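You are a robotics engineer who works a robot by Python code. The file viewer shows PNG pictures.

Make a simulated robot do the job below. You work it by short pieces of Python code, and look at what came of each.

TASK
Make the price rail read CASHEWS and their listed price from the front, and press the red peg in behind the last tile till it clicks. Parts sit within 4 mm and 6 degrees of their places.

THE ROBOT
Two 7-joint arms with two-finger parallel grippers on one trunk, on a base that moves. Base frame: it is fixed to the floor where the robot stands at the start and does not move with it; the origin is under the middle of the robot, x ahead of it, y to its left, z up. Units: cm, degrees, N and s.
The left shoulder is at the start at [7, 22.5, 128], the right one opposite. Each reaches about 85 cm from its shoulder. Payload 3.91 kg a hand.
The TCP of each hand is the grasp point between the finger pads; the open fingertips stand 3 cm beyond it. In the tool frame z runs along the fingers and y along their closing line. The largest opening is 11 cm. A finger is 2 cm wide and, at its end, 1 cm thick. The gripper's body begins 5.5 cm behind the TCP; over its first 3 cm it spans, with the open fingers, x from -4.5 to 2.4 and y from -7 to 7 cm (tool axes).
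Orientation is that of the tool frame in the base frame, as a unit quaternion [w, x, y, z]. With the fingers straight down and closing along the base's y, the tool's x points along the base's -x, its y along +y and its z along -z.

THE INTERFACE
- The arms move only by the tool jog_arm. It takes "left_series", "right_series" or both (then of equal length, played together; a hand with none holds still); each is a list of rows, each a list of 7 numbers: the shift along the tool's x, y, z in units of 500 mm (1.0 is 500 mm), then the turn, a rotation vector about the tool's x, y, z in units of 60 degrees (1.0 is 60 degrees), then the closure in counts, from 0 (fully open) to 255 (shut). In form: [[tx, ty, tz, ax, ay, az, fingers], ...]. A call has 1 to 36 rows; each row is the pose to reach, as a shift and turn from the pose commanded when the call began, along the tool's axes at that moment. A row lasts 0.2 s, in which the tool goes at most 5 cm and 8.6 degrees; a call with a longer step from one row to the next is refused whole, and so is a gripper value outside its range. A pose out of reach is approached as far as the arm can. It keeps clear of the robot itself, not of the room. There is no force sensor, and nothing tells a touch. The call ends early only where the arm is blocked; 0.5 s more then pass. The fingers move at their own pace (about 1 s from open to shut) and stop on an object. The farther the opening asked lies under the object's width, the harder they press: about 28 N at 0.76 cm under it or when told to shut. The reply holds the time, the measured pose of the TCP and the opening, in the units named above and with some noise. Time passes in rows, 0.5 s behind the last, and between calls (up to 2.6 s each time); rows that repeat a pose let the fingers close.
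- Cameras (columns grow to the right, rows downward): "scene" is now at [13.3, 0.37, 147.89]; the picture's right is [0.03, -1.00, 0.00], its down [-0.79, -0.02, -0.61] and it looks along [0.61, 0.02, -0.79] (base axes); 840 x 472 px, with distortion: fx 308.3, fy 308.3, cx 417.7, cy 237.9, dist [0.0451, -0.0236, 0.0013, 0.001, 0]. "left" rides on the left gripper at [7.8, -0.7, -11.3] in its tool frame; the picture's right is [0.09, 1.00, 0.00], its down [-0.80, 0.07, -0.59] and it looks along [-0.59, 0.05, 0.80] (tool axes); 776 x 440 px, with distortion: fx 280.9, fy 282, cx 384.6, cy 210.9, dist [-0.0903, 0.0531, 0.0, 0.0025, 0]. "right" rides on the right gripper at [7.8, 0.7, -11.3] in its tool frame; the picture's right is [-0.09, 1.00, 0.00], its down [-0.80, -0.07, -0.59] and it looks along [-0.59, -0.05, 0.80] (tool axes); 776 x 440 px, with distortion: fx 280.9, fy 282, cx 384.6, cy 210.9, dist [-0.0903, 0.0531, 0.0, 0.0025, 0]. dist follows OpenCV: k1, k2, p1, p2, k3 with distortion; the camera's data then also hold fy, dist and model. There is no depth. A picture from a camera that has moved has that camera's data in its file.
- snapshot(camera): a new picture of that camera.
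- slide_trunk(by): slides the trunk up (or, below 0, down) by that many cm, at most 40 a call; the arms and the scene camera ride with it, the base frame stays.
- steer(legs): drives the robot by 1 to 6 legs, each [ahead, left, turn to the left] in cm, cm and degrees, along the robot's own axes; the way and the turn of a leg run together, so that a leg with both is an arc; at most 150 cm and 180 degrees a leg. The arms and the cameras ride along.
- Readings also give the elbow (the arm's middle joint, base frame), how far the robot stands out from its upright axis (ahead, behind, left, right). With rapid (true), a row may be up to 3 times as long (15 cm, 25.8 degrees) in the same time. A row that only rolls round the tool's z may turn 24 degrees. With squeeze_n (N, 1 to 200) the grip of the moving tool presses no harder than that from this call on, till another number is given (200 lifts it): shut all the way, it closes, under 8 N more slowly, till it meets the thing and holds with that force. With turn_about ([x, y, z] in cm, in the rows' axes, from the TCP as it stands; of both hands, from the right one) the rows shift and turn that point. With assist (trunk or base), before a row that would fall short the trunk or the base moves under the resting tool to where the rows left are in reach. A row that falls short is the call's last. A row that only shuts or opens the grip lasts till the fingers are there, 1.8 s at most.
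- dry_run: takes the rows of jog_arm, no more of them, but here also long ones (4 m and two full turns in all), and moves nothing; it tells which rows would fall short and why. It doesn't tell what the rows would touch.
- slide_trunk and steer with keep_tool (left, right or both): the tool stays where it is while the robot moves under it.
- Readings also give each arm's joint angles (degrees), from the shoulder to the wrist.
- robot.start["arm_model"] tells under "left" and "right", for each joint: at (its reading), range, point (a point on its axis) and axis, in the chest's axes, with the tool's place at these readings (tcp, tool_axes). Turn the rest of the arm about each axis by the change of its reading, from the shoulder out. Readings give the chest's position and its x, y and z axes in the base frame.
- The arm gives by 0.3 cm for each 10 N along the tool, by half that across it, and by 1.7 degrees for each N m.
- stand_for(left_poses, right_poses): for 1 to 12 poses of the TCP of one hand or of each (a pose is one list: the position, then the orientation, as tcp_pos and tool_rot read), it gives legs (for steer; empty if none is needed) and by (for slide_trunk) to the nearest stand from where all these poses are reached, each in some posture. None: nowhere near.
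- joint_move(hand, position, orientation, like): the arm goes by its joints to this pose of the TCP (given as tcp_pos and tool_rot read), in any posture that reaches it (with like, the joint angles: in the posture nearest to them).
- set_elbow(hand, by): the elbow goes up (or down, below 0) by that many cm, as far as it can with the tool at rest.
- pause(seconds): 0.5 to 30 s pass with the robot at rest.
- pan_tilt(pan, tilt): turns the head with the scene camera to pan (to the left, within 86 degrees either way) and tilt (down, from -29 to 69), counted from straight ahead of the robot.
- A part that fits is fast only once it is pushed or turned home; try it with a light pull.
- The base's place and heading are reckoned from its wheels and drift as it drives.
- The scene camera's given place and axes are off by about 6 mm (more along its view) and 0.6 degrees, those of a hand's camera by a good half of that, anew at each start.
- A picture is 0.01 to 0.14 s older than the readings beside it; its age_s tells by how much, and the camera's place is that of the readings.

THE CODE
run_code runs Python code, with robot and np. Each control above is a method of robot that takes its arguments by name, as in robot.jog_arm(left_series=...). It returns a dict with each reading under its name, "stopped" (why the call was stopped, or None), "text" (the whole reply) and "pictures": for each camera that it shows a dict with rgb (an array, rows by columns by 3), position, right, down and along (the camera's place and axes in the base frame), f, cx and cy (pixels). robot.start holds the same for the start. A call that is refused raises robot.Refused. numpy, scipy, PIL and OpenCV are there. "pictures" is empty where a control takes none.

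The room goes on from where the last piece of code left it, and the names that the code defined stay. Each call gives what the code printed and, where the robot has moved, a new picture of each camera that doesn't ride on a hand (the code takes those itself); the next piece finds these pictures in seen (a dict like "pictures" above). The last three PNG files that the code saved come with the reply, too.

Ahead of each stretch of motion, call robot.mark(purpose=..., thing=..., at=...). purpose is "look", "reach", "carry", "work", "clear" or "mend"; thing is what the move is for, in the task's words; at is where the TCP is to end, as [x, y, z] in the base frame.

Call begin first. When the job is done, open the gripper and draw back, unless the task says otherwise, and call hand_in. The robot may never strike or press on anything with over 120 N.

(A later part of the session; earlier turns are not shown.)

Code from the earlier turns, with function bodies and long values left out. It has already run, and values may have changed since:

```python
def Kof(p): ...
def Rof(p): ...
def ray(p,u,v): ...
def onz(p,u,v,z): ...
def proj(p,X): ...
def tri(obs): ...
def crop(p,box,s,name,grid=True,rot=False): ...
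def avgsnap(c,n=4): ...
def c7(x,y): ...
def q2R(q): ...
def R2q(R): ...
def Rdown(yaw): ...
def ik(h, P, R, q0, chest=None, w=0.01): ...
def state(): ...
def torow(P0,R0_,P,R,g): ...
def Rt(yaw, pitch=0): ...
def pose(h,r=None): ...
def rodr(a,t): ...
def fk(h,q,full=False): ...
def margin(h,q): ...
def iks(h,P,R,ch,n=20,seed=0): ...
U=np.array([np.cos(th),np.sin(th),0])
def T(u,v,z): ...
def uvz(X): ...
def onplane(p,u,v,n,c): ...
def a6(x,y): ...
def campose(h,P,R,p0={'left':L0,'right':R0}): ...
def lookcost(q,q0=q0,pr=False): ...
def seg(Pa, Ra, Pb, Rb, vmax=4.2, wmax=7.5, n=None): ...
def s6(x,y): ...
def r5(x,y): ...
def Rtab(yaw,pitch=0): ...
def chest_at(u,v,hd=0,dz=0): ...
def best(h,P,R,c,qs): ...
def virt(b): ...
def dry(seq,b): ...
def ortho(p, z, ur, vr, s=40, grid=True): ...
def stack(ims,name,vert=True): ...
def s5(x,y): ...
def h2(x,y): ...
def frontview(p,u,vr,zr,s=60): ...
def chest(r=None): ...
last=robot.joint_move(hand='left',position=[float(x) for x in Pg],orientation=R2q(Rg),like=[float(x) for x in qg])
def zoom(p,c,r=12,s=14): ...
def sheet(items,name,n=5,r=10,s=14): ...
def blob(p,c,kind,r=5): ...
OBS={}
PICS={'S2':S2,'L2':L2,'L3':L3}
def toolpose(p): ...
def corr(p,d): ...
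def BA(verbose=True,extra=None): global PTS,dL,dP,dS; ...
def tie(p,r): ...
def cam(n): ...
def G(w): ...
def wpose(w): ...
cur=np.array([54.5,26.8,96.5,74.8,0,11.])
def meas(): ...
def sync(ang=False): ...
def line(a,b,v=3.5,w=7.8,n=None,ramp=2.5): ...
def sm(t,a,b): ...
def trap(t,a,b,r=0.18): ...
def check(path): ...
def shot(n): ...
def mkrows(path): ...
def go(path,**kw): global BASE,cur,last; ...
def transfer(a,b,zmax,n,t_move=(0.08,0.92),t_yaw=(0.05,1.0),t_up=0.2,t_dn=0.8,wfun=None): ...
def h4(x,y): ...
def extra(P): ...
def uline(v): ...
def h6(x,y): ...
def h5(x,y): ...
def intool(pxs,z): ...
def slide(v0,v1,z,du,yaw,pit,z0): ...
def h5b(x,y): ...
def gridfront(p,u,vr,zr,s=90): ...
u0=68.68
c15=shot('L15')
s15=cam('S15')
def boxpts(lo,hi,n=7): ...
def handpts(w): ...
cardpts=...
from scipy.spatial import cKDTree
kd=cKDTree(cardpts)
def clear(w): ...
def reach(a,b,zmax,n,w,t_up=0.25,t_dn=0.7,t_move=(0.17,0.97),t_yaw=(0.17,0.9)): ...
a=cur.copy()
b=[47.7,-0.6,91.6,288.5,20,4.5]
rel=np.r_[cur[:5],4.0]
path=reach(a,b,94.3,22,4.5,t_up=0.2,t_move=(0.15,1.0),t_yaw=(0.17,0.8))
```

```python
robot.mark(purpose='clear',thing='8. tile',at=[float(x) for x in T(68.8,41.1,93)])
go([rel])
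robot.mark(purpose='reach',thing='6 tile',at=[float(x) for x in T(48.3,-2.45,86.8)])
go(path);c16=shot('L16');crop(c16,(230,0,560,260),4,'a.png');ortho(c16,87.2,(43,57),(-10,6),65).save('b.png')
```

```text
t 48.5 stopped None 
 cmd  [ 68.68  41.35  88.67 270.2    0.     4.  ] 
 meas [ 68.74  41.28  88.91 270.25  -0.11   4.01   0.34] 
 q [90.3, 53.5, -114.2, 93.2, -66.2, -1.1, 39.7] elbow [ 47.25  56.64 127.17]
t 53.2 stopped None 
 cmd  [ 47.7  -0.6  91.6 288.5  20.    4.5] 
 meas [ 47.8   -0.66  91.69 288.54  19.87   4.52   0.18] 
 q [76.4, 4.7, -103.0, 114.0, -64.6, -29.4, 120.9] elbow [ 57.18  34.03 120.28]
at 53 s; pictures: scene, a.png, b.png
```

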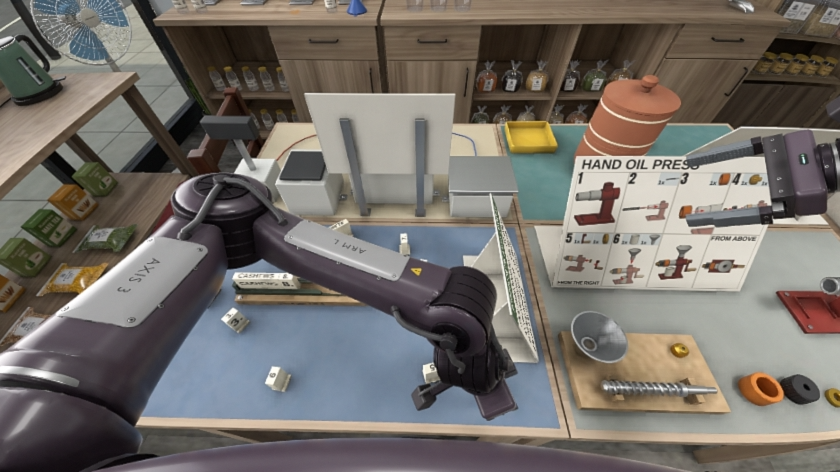

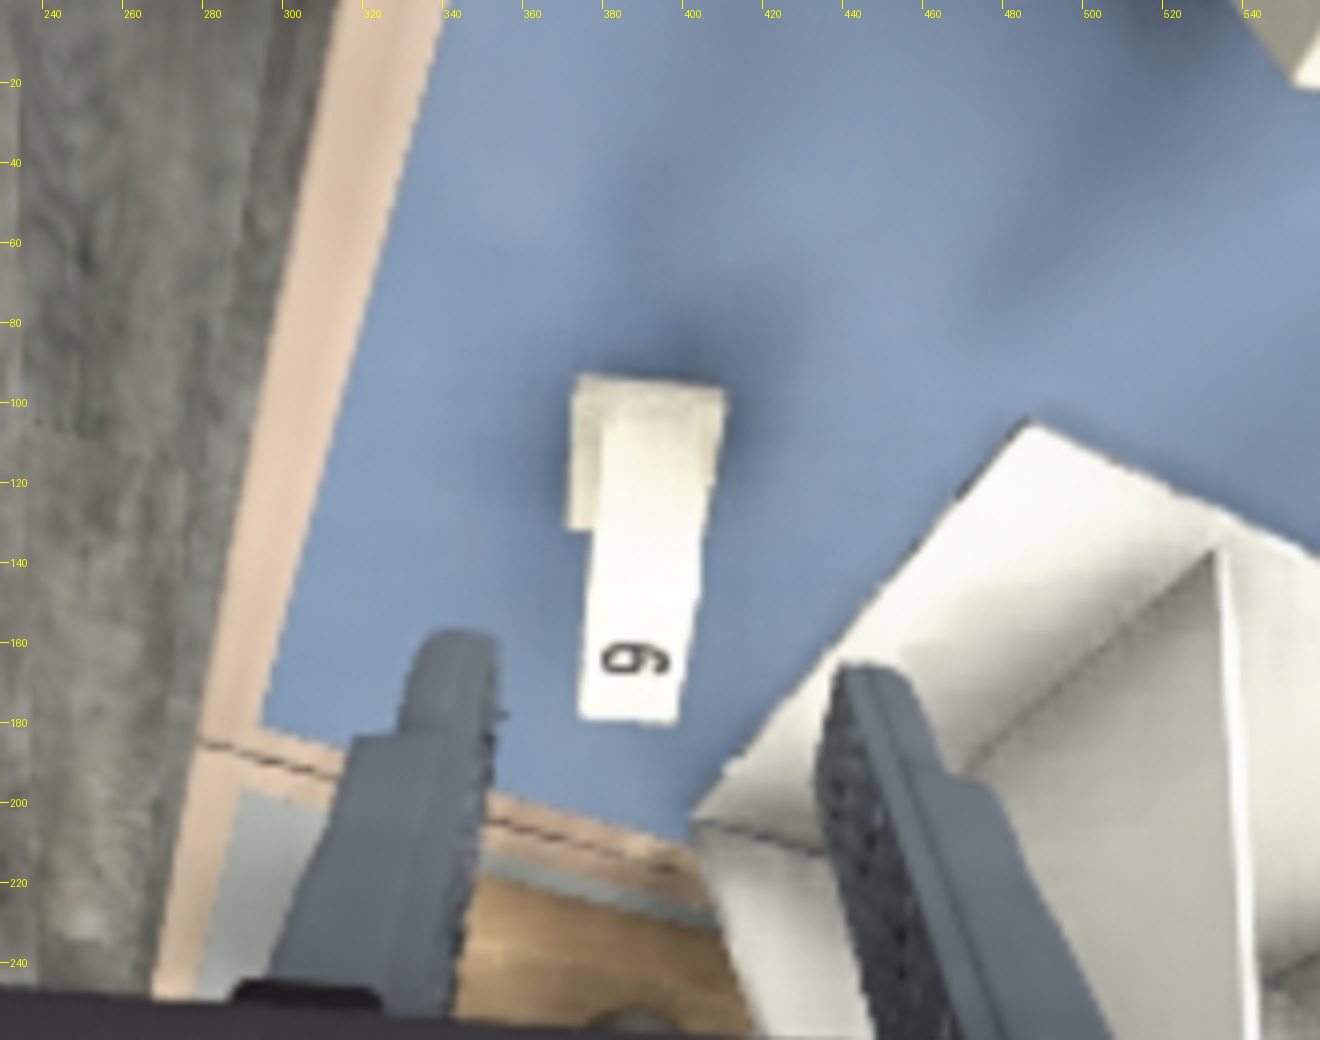

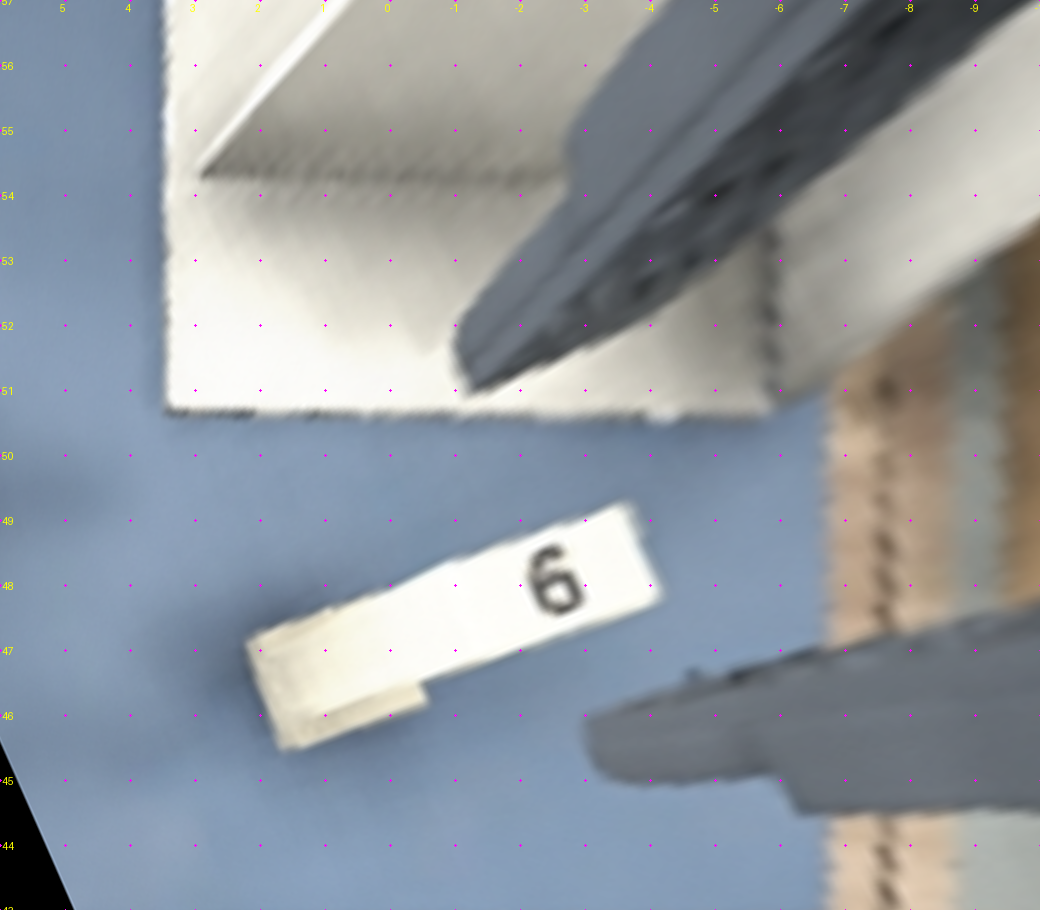

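```python
f=[uvz(onz(c16,*h4(*xy),82.1)) for xy in [(577,374),(727,390)]];t=[uvz(onz(c16,*h4(*xy),87.2)) for xy in [(578,718),(676,725)]]
print(f,t)
ax=np.array([np.sin(np.radians(19)),-np.cos(np.radians(19)),0])
print('centre from foot',np.mean(f,0)+1.44*ax,'from top',np.mean(t,0)-1.44*ax)
ctr=(np.mean(f,0)+np.mean(t,0))/2
b=np.array([ctr[0]+0.1*ax[0]-0.1,ctr[1]+0.1*ax[1]+0.04,86.72,289,20,4.5]);print(b,clear(b))
path=line(cur,b,n=5);path.append(np.r_[b[:5],0])
if check(path):
    go(path);c17=shot('L17');crop(c17,(280,40,520,260),5,'a.png')
```

```text
[array([46.34, -1.52, 82.1 ]), array([48.8 , -0.73, 82.1 ])] [array([47.76, -4.19, 87.2 ]), array([49.28, -3.64, 87.2 ])]
centre from foot [48.04 -2.48 82.1 ] from top [48.05 -2.55 87.2 ]
[ 47.98  -2.57  86.72 289.    20.     4.5 ] 3.2
6 rows, max step [1.6 0.1] every row is in reach
t 55.6 stopped None 
 cmd  [ 47.98  -2.57  86.72 289.    20.     0.  ] 
 meas [ 48.05  -2.59  86.91 288.87  20.11   1.51   0.16] 
 q [71.9, 1.2, -108.2, 105.3, -56.9, -32.3, 114.2] elbow [ 56.35  32.37 117.74]
at 56 s; pictures: scene, a.png
```

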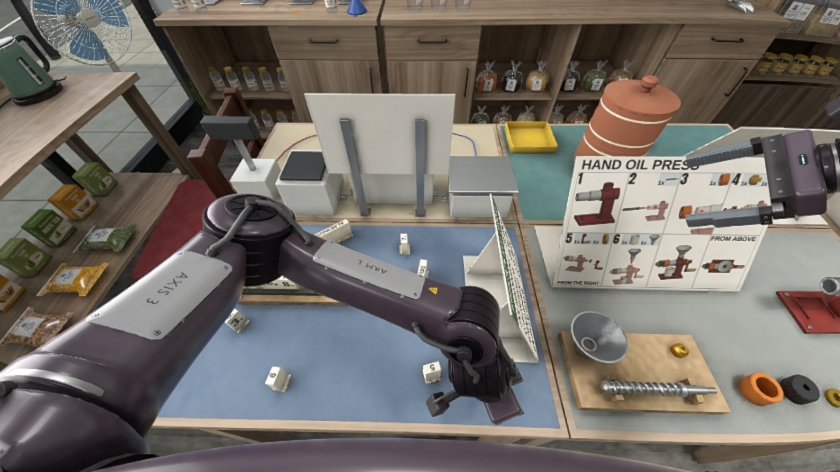

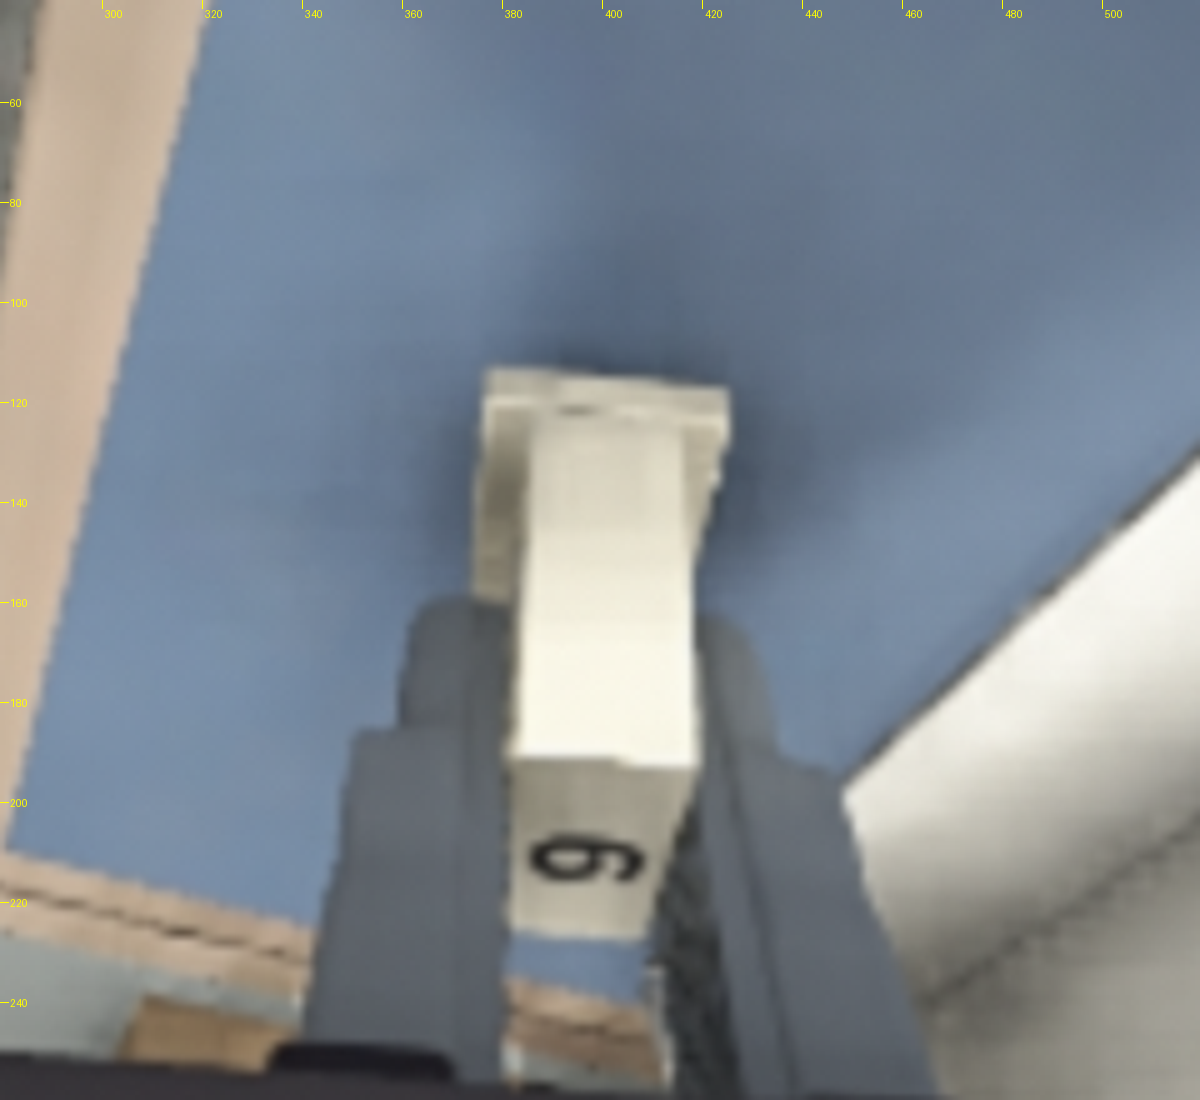

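```python
zg=meas()[2];a=cur.copy();b=np.array([68.68,29.6,zg+2+0.45,270.1,20,0]);n=20;path=[]
for i in range(1,n+1):
    t=i/n;w=a.copy();w[5]=0
    w[1]=a[1]+(b[1]-a[1])*sm(t,0.03,0.92);w[0]=a[0]+(b[0]-a[0])*sm(t,0.28,0.93)
    w[2]=a[2]+(93.8-a[2])*sm(t,-0.03,0.27)+(b[2]-93.8)*sm(t,0.68,1);w[3]=a[3]+(b[3]-a[3])*sm(t,0.25,0.9);path.append(w)
print(np.array(path)[:,:4].round(1).tolist());print([float(clear(w)) for w in path])
robot.mark(purpose='carry',thing='6 tile',at=[float(x) for x in T(68.8,38.4,zg+2)])
if check(path):
    go(path);c18=shot('L18');crop(c18,(280,0,520,240),5,'a.png');ortho(c18,84.5,(63,75),(24,40),80).save('b.png')
```

```text
[[48.0, -2.5, 88.0, 289.0], [48.0, -2.0, 89.6, 289.0], [48.0, -1.0, 91.3, 289.0], [48.0, 0.5, 92.8, 289.0], [48.0, 2.4, 93.7, 289.0], [48.0, 4.5, 93.8, 288.7], [48.6, 6.9, 93.8, 287.8], [49.8, 9.5, 93.8, 286.4], [51.5, 12.2, 93.8, 284.7], [53.5, 14.9, 93.8, 282.8], [55.7, 17.5, 93.8, 280.6], [58.1, 20.1, 93.8, 278.5], [60.5, 22.5, 93.8, 276.3], [62.7, 24.7, 93.8, 274.4], [64.8, 26.5, 93.3, 272.7], [66.5, 28.0, 92.4, 271.3], [67.8, 29.0, 91.4, 270.4], [68.6, 29.6, 90.4, 270.1], [68.7, 29.6, 89.7, 270.1], [68.7, 29.6, 89.4, 270.1]]
[2.7, 2.5, 2.8, 3.6, 4.9, 6.7, 8.6, 10.6, 12.6, 14.8, 16.9, 19.0, 21.2, 23.4, 25.3, 26.8, 27.8, 28.3, 28.3, 28.2]
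20 rows, max step [3.5 2.2] every row is in reach
t 60.0 stopped None 
 cmd  [ 68.68  29.6   89.36 270.1   20.     0.  ] 
 meas [ 68.9   29.75  89.42 270.6   19.81   1.51   0.35] 
 q [84.9, 51.2, -108.3, 96.1, -54.2, 8.7, 45.3] elbow [ 48.34  56.01 125.14]
at 60 s; pictures: scene, a.png, b.png
```

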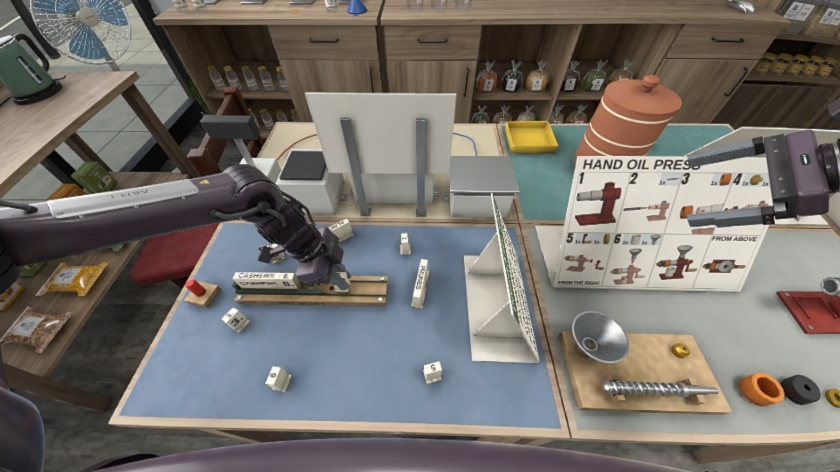

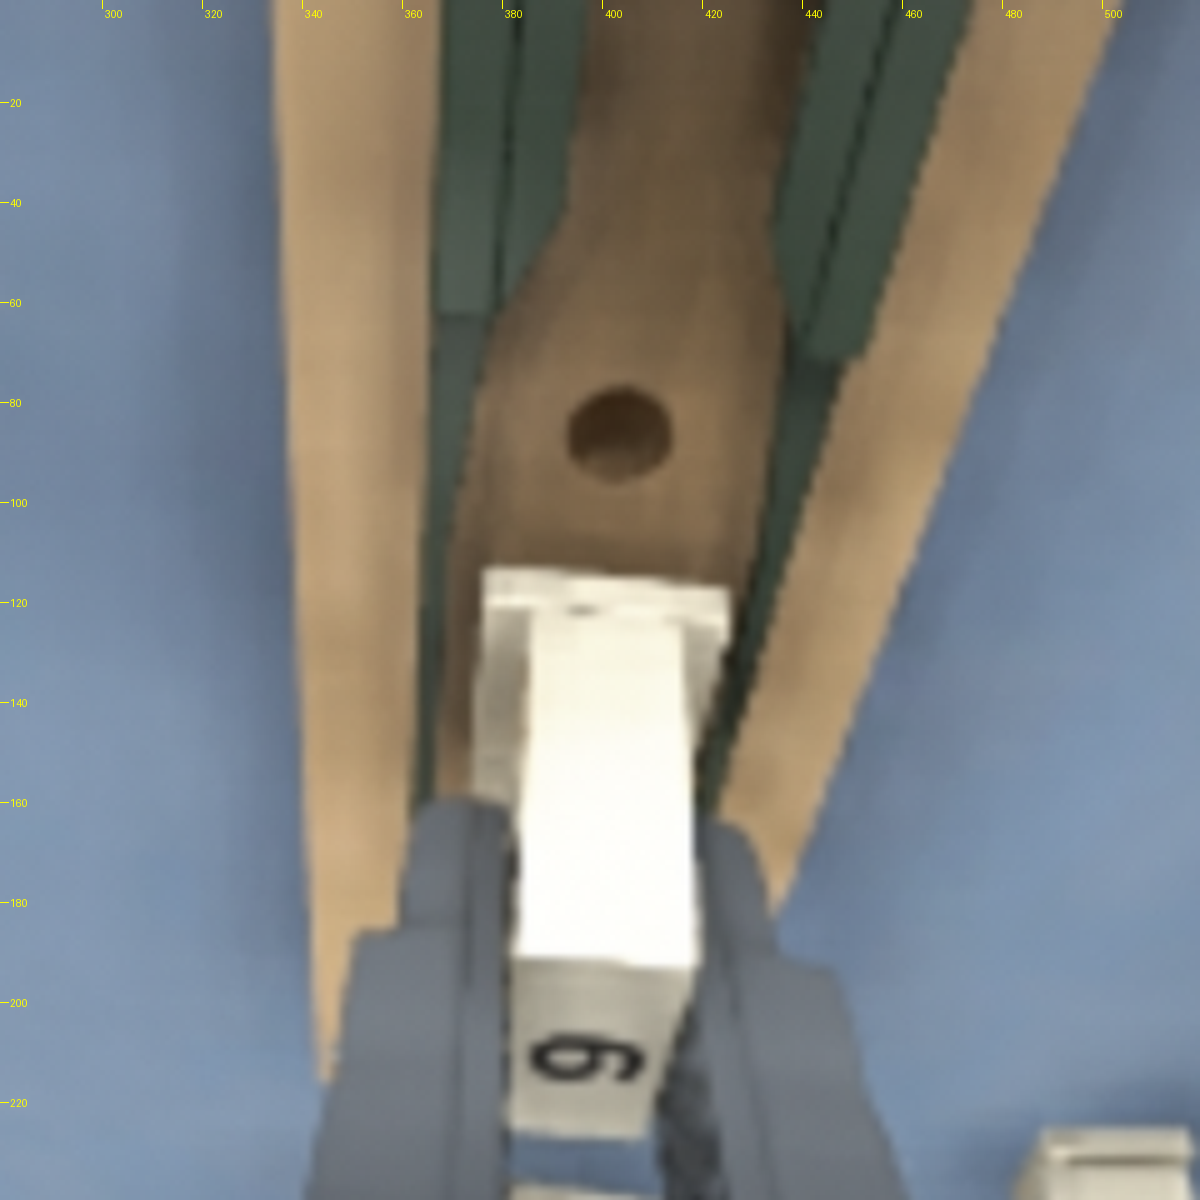

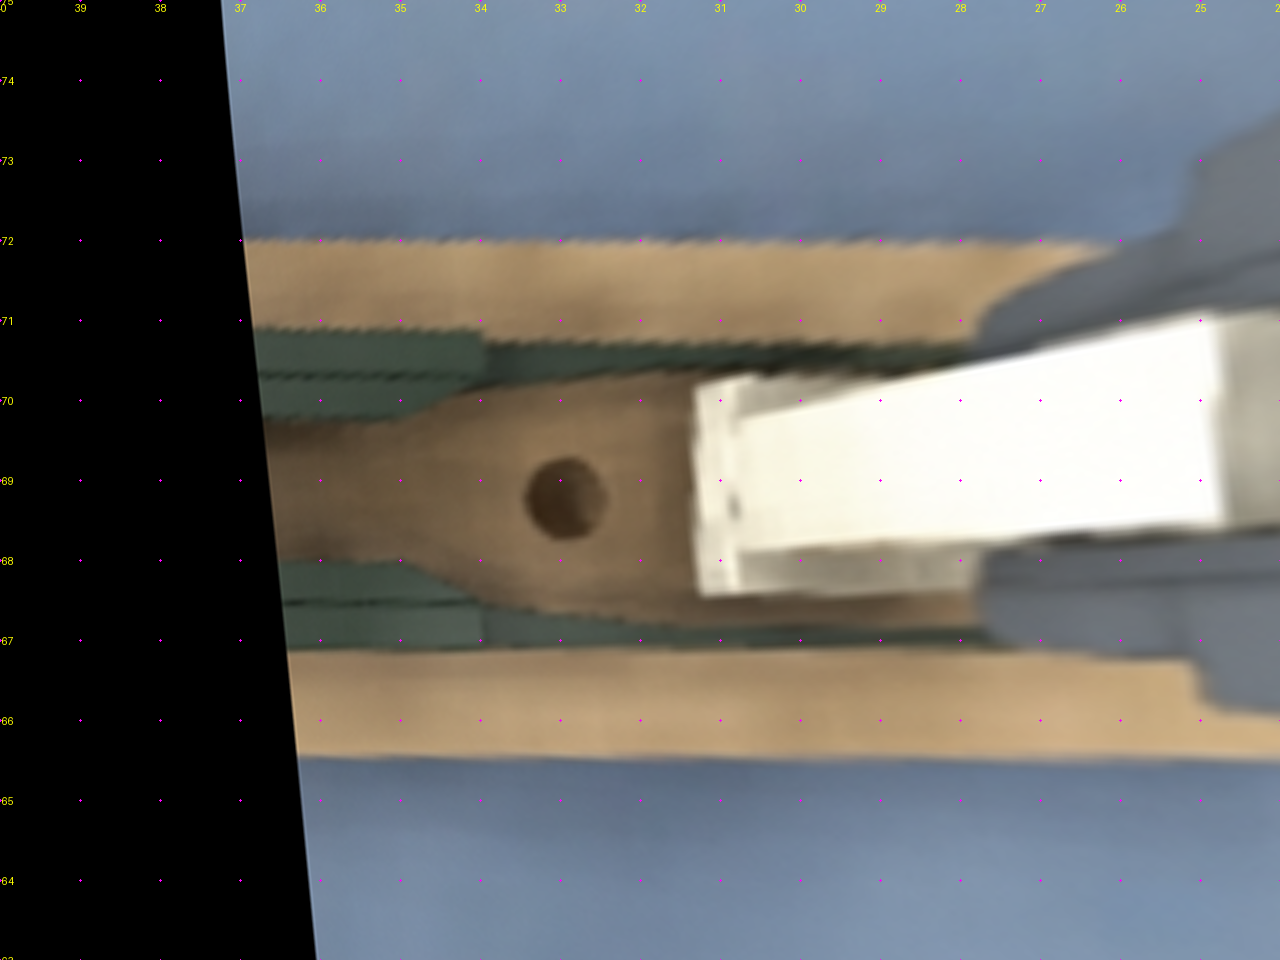

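```python
OBS['L18','hole']=(280+620/5-.5,434/5-.5)
def uline(v): return 68.78
path=slide(cur[1],38.45,88.83,-0.2,269.9,20.1,cur[2])
if check(path):
    go(path);c19=shot('L19');crop(c19,(300,60,500,260),6,'a.png');ortho(c19,89.2,(65,73),(33,45),80).save('b.png');print(last['chest position'])
```

```text
11 rows, max step [1.4 0.2] every row is in reach
t 62.7 stopped None 
 cmd  [ 68.58  38.45  88.83 269.9   20.1    0.  ] 
 meas [ 68.81  38.26  88.85 269.82  20.43   1.51   0.37] 
 q [85.0, 59.6, -110.3, 91.4, -54.6, 14.4, 32.7] elbow [ 44.8   58.65 126.03]
[23.76, 4.02, 128.34]
at 63 s; pictures: scene, a.png, b.png
```

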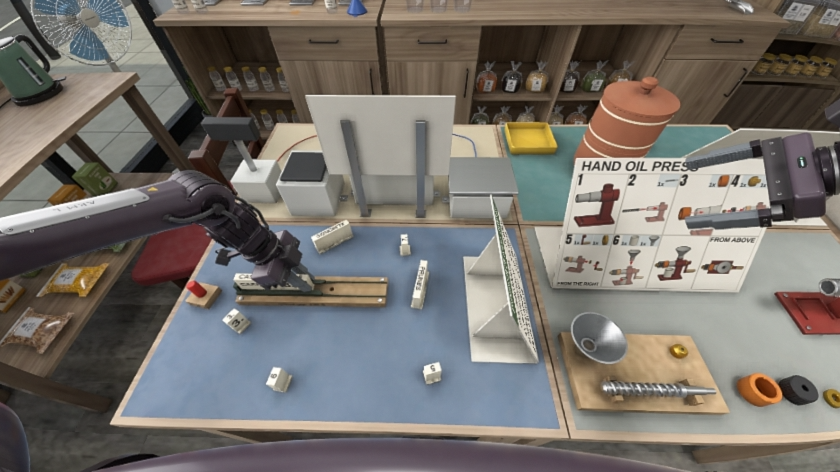

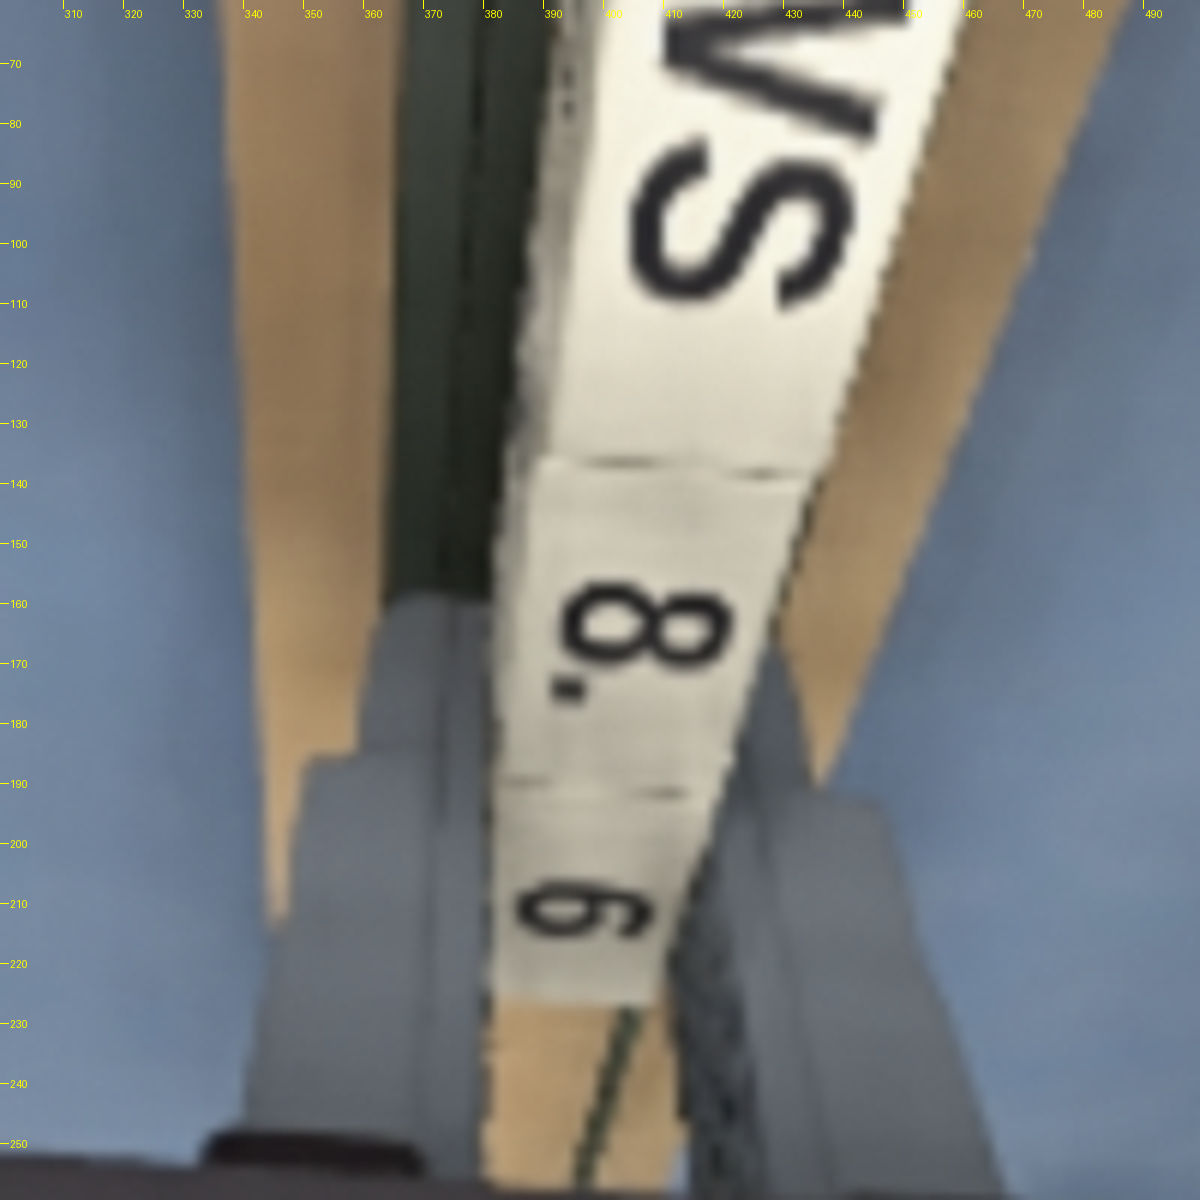

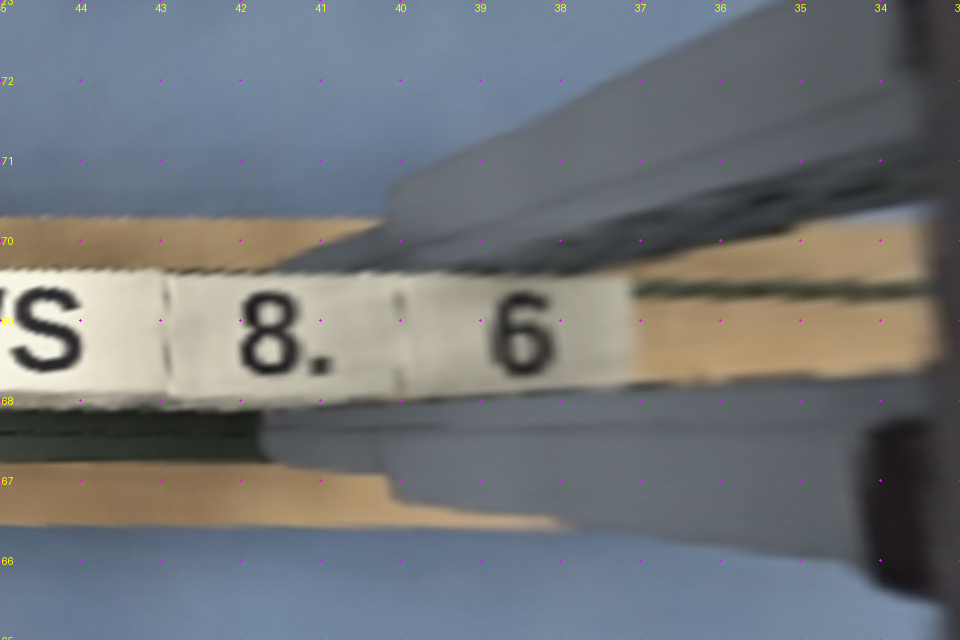

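```python
stack([ortho(cam('L2'),87.2,(73,84),(42,54),60),ortho(cam('S2'),87.2,(73,84),(42,54),60)],'c.png',False)
rel=np.r_[cur[:5],4.0];a=cur.copy()
b=[77.95,48.3,91.8,303,0,4.5]
path=reach(a,b,94.0,13,4.5,t_up=0.33,t_dn=0.72,t_move=(0.25,1.0),t_yaw=(0.25,0.97))
print(np.array(path)[:,:5].round(1).tolist())
if check([rel]+path):
    robot.mark(purpose='clear',thing='6 tile',at=[float(x) for x in T(68.8,38.3,93)])
    go([rel])
    robot.mark(purpose='reach',thing='0 tile',at=[float(x) for x in T(78.1,48.2,86.7)])
    go(path);c20=shot('L20');crop(c20,(230,0,560,260),4,'a.png');ortho(c20,87.2,(72,84),(42,55),65).save('b.png')
```

```text
[[68.6, 38.4, 89.9, 269.9, 20.1], [68.6, 38.4, 91.5, 269.9, 20.1], [68.6, 38.4, 93.0, 269.9, 20.1], [68.7, 38.6, 93.9, 270.8, 19.5], [69.4, 39.3, 94.0, 274.5, 17.3], [70.4, 40.4, 94.0, 278.6, 14.8], [71.7, 41.7, 94.0, 282.7, 12.3], [73.1, 43.2, 94.0, 286.7, 9.9], [74.5, 44.7, 94.0, 290.8, 7.4], [75.8, 46.1, 93.8, 294.9, 4.9], [76.9, 47.2, 93.1, 298.9, 2.5], [77.7, 48.0, 92.2, 302.4, 0.4], [78.0, 48.3, 91.8, 303.0, 0.0]]
14 rows, max step [2.1 4.8] every row is in reach
t 64.1 stopped None 
 cmd  [ 68.58  38.45  88.83 269.9   20.1    4.  ] 
 meas [ 68.74  38.48  88.87 269.78  20.07   4.02   0.25] 
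 q [85.1, 59.6, -110.3, 91.6, -54.9, 14.0, 32.8] elbow [ 44.7   58.73 126.15]
t 67.1 stopped None 
 cmd  [ 77.95  48.3   91.8  303.     0.     4.5 ] 
 meas [ 78.16  48.32  91.76 303.03  -0.07   4.5    0.48] 
 q [89.9, 44.2, -111.5, 62.7, -70.7, 9.9, 53.3] elbow [ 50.83  53.14 127.37]
at 67 s; pictures: scene, c.png, a.png, b.png
```

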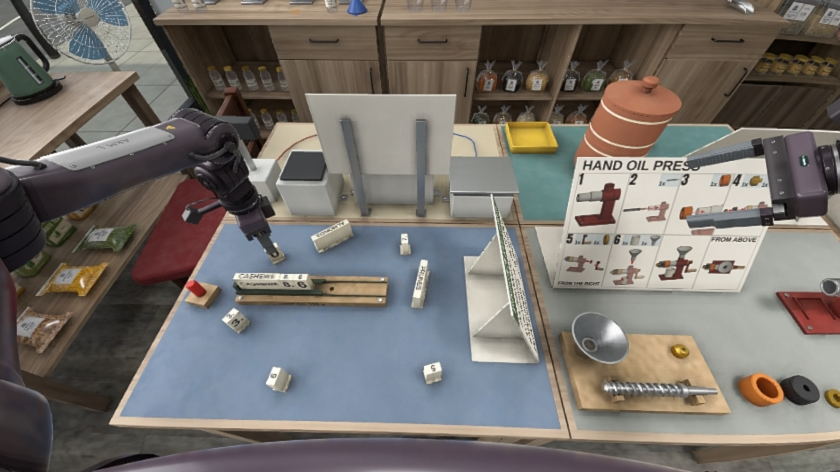

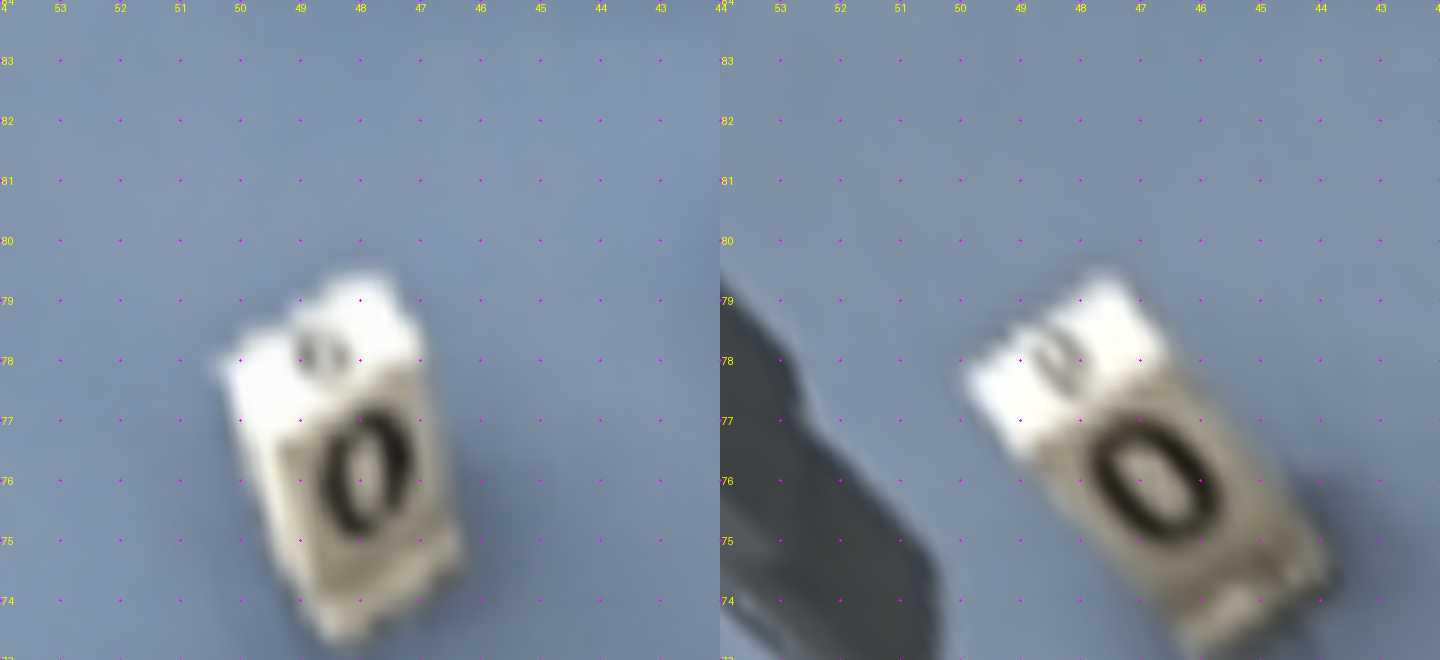

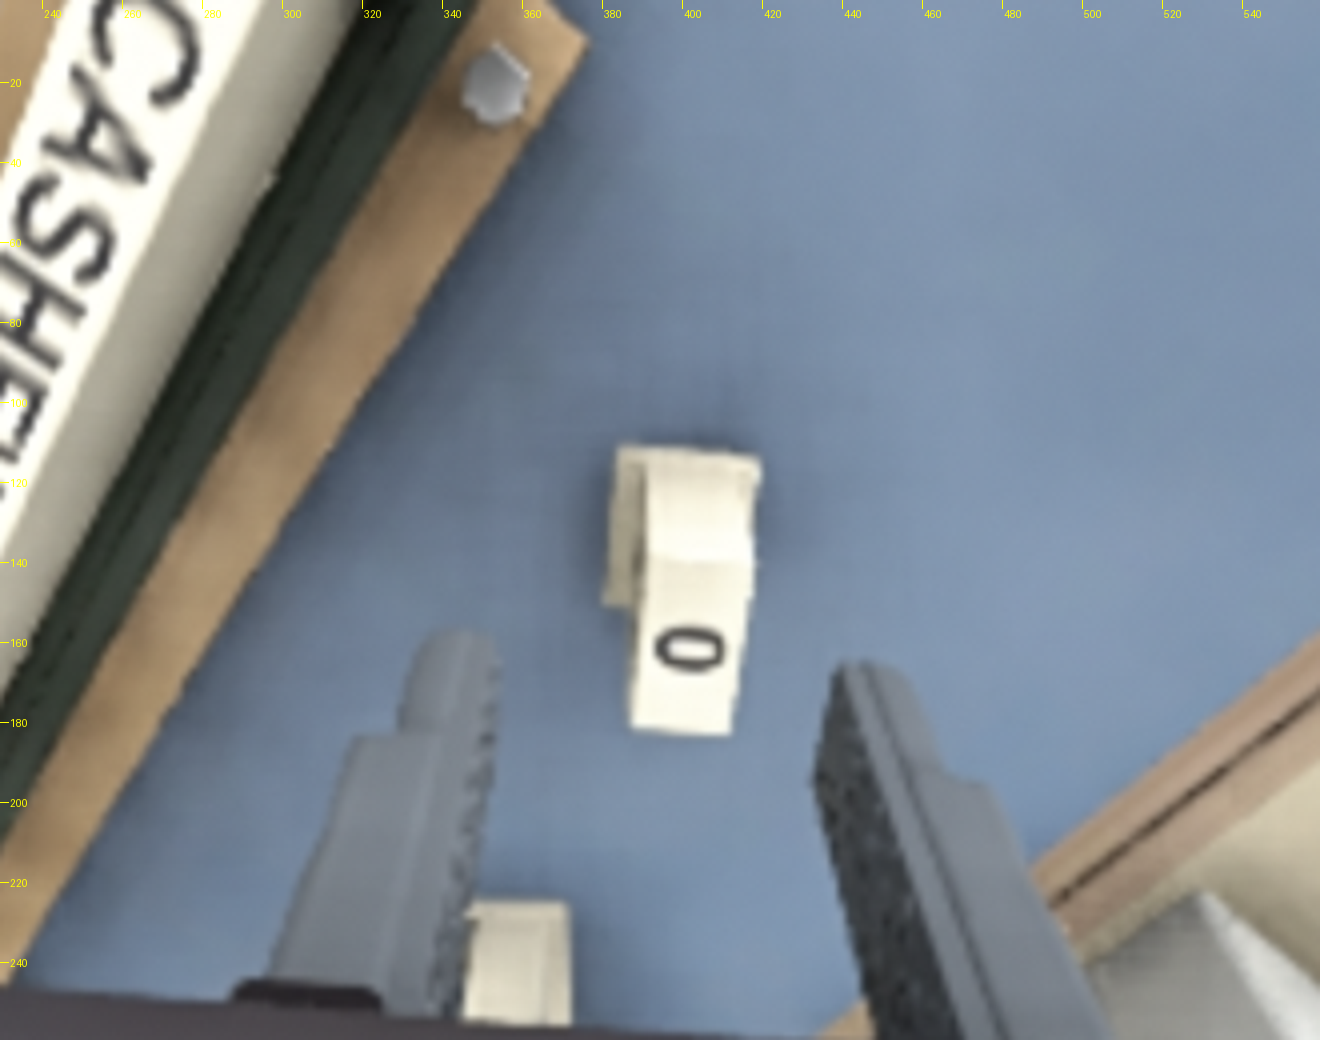

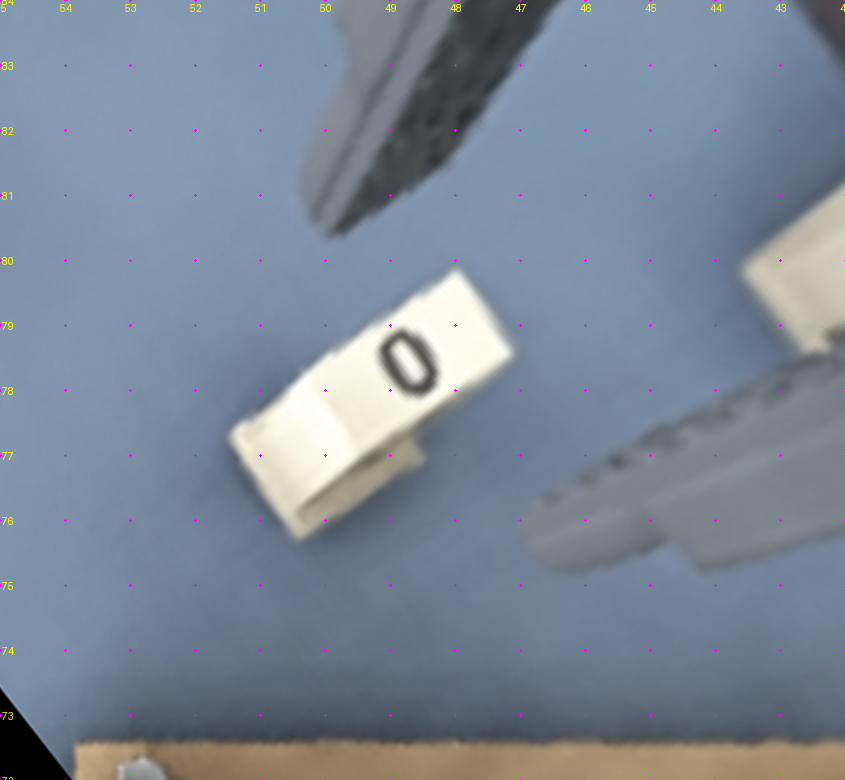

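```python
OBS['L20','sBL']=h4(495,87)
b=np.array([78.27,48.64,86.68,303.6,0,4.5]);path=line(cur,b,n=5)
for i,w in enumerate(path): w[:2]=cur[:2]+(b[:2]-cur[:2])*min(1,(i+1)/2.5)
path.append(np.r_[b[:5],0])
if check(path):
    go(path);c21=shot('L21');crop(c21,(280,40,520,260),5,'a.png')
```

```text
6 rows, max step [1.5 0.2] every row is in reach
t 69.9 stopped None 
 cmd  [ 78.27  48.64  86.68 303.6    0.     0.  ] 
 meas [ 78.23  48.6   86.7  303.51  -0.23   1.52   0.46] 
 q [83.5, 40.7, -111.8, 55.8, -65.6, 10.3, 51.9] elbow [ 51.66  52.02 125.09]
at 70 s; pictures: scene, a.png
```

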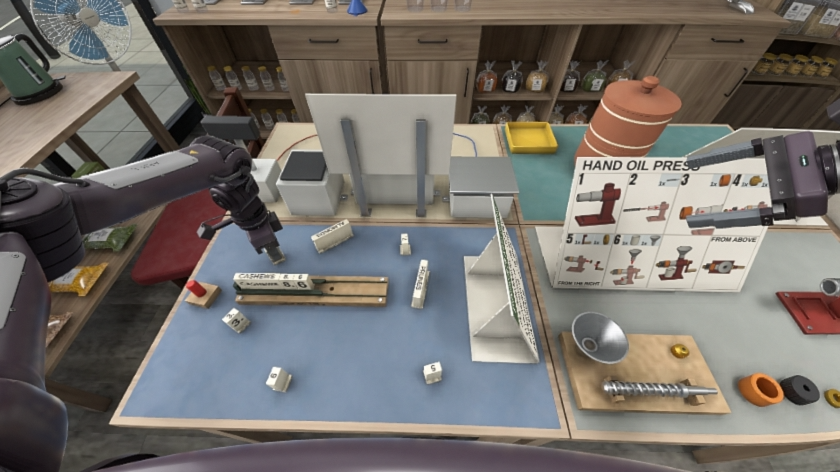

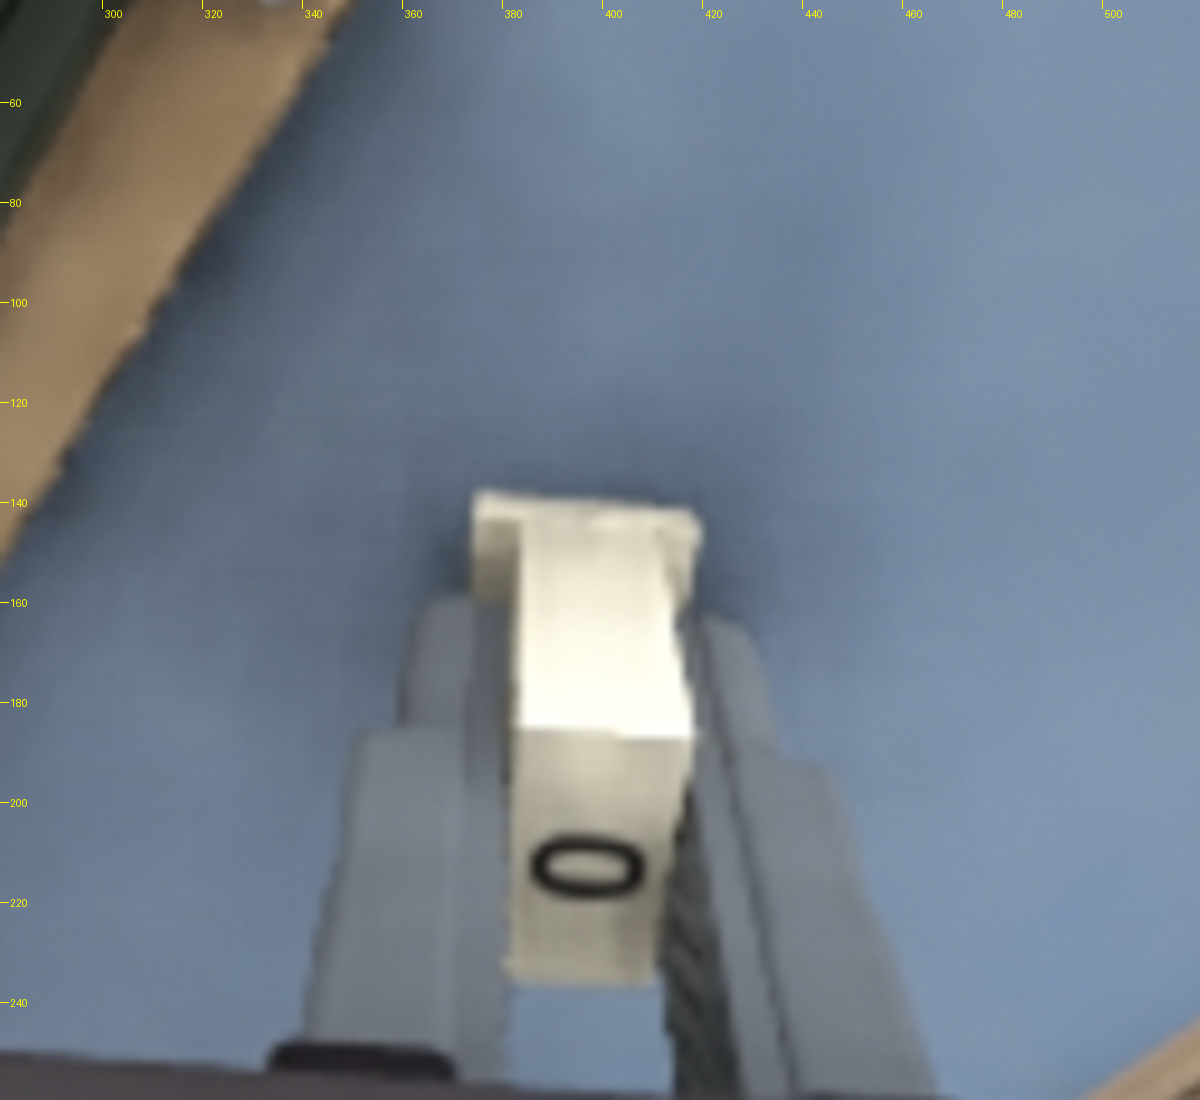

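```python
zg=meas()[2];a=cur.copy();b=np.array([68.62,29.7,zg+2+0.5,270.0,0,0]);n=15;path=[]
for i in range(1,n+1):
    t=i/n;w=a.copy();w[5]=0
    w[1]=a[1]+(b[1]-a[1])*sm(t,0.12,0.85);w[0]=a[0]-2*sm(t,0.15,0.5)+(b[0]-a[0]+2)*sm(t,0.48,0.93)
    w[2]=a[2]+(92.8-a[2])*sm(t,-0.03,0.33)+(b[2]-92.8)*sm(t,0.66,1);w[3]=a[3]+(b[3]-a[3])*sm(t,0.15,0.85);path.append(w)
print(np.array(path)[:,:4].round(1).tolist())
robot.mark(purpose='carry',thing='0 tile',at=[float(x) for x in T(68.8,35.7,zg+2)])
if check(path):
    go(path);c22=shot('L22');crop(c22,(280,0,520,240),5,'a.png');ortho(c22,84.5,(63,75),(24,40),80).save('b.png')
```

```text
[[78.3, 48.6, 87.8, 303.6], [78.3, 48.6, 89.3, 303.6], [78.2, 48.0, 91.0, 303.1], [77.8, 46.7, 92.3, 301.1], [77.2, 44.7, 92.8, 297.9], [76.7, 42.4, 92.8, 293.8], [76.3, 39.9, 92.8, 289.2], [76.0, 37.3, 92.8, 284.4], [74.9, 34.8, 92.8, 279.8], [73.4, 32.7, 92.8, 275.7], [71.7, 31.0, 92.4, 272.5], [70.2, 30.0, 91.5, 270.5], [69.0, 29.7, 90.4, 270.0], [68.6, 29.7, 89.6, 270.0], [68.6, 29.7, 89.2, 270.0]]
15 rows, max step [2.7 4.8] every row is in reach
t 74.0 stopped None 
 cmd  [ 68.62  29.7   89.2  270.     0.     0.  ] 
 meas [ 68.79  29.54  89.29 270.25  -0.11   1.52   0.34] 
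 q [88.5, 38.5, -111.5, 94.3, -67.8, -2.8, 55.9] elbow [ 52.66  50.78 126.75]
at 74 s; pictures: scene, a.png, b.png
```

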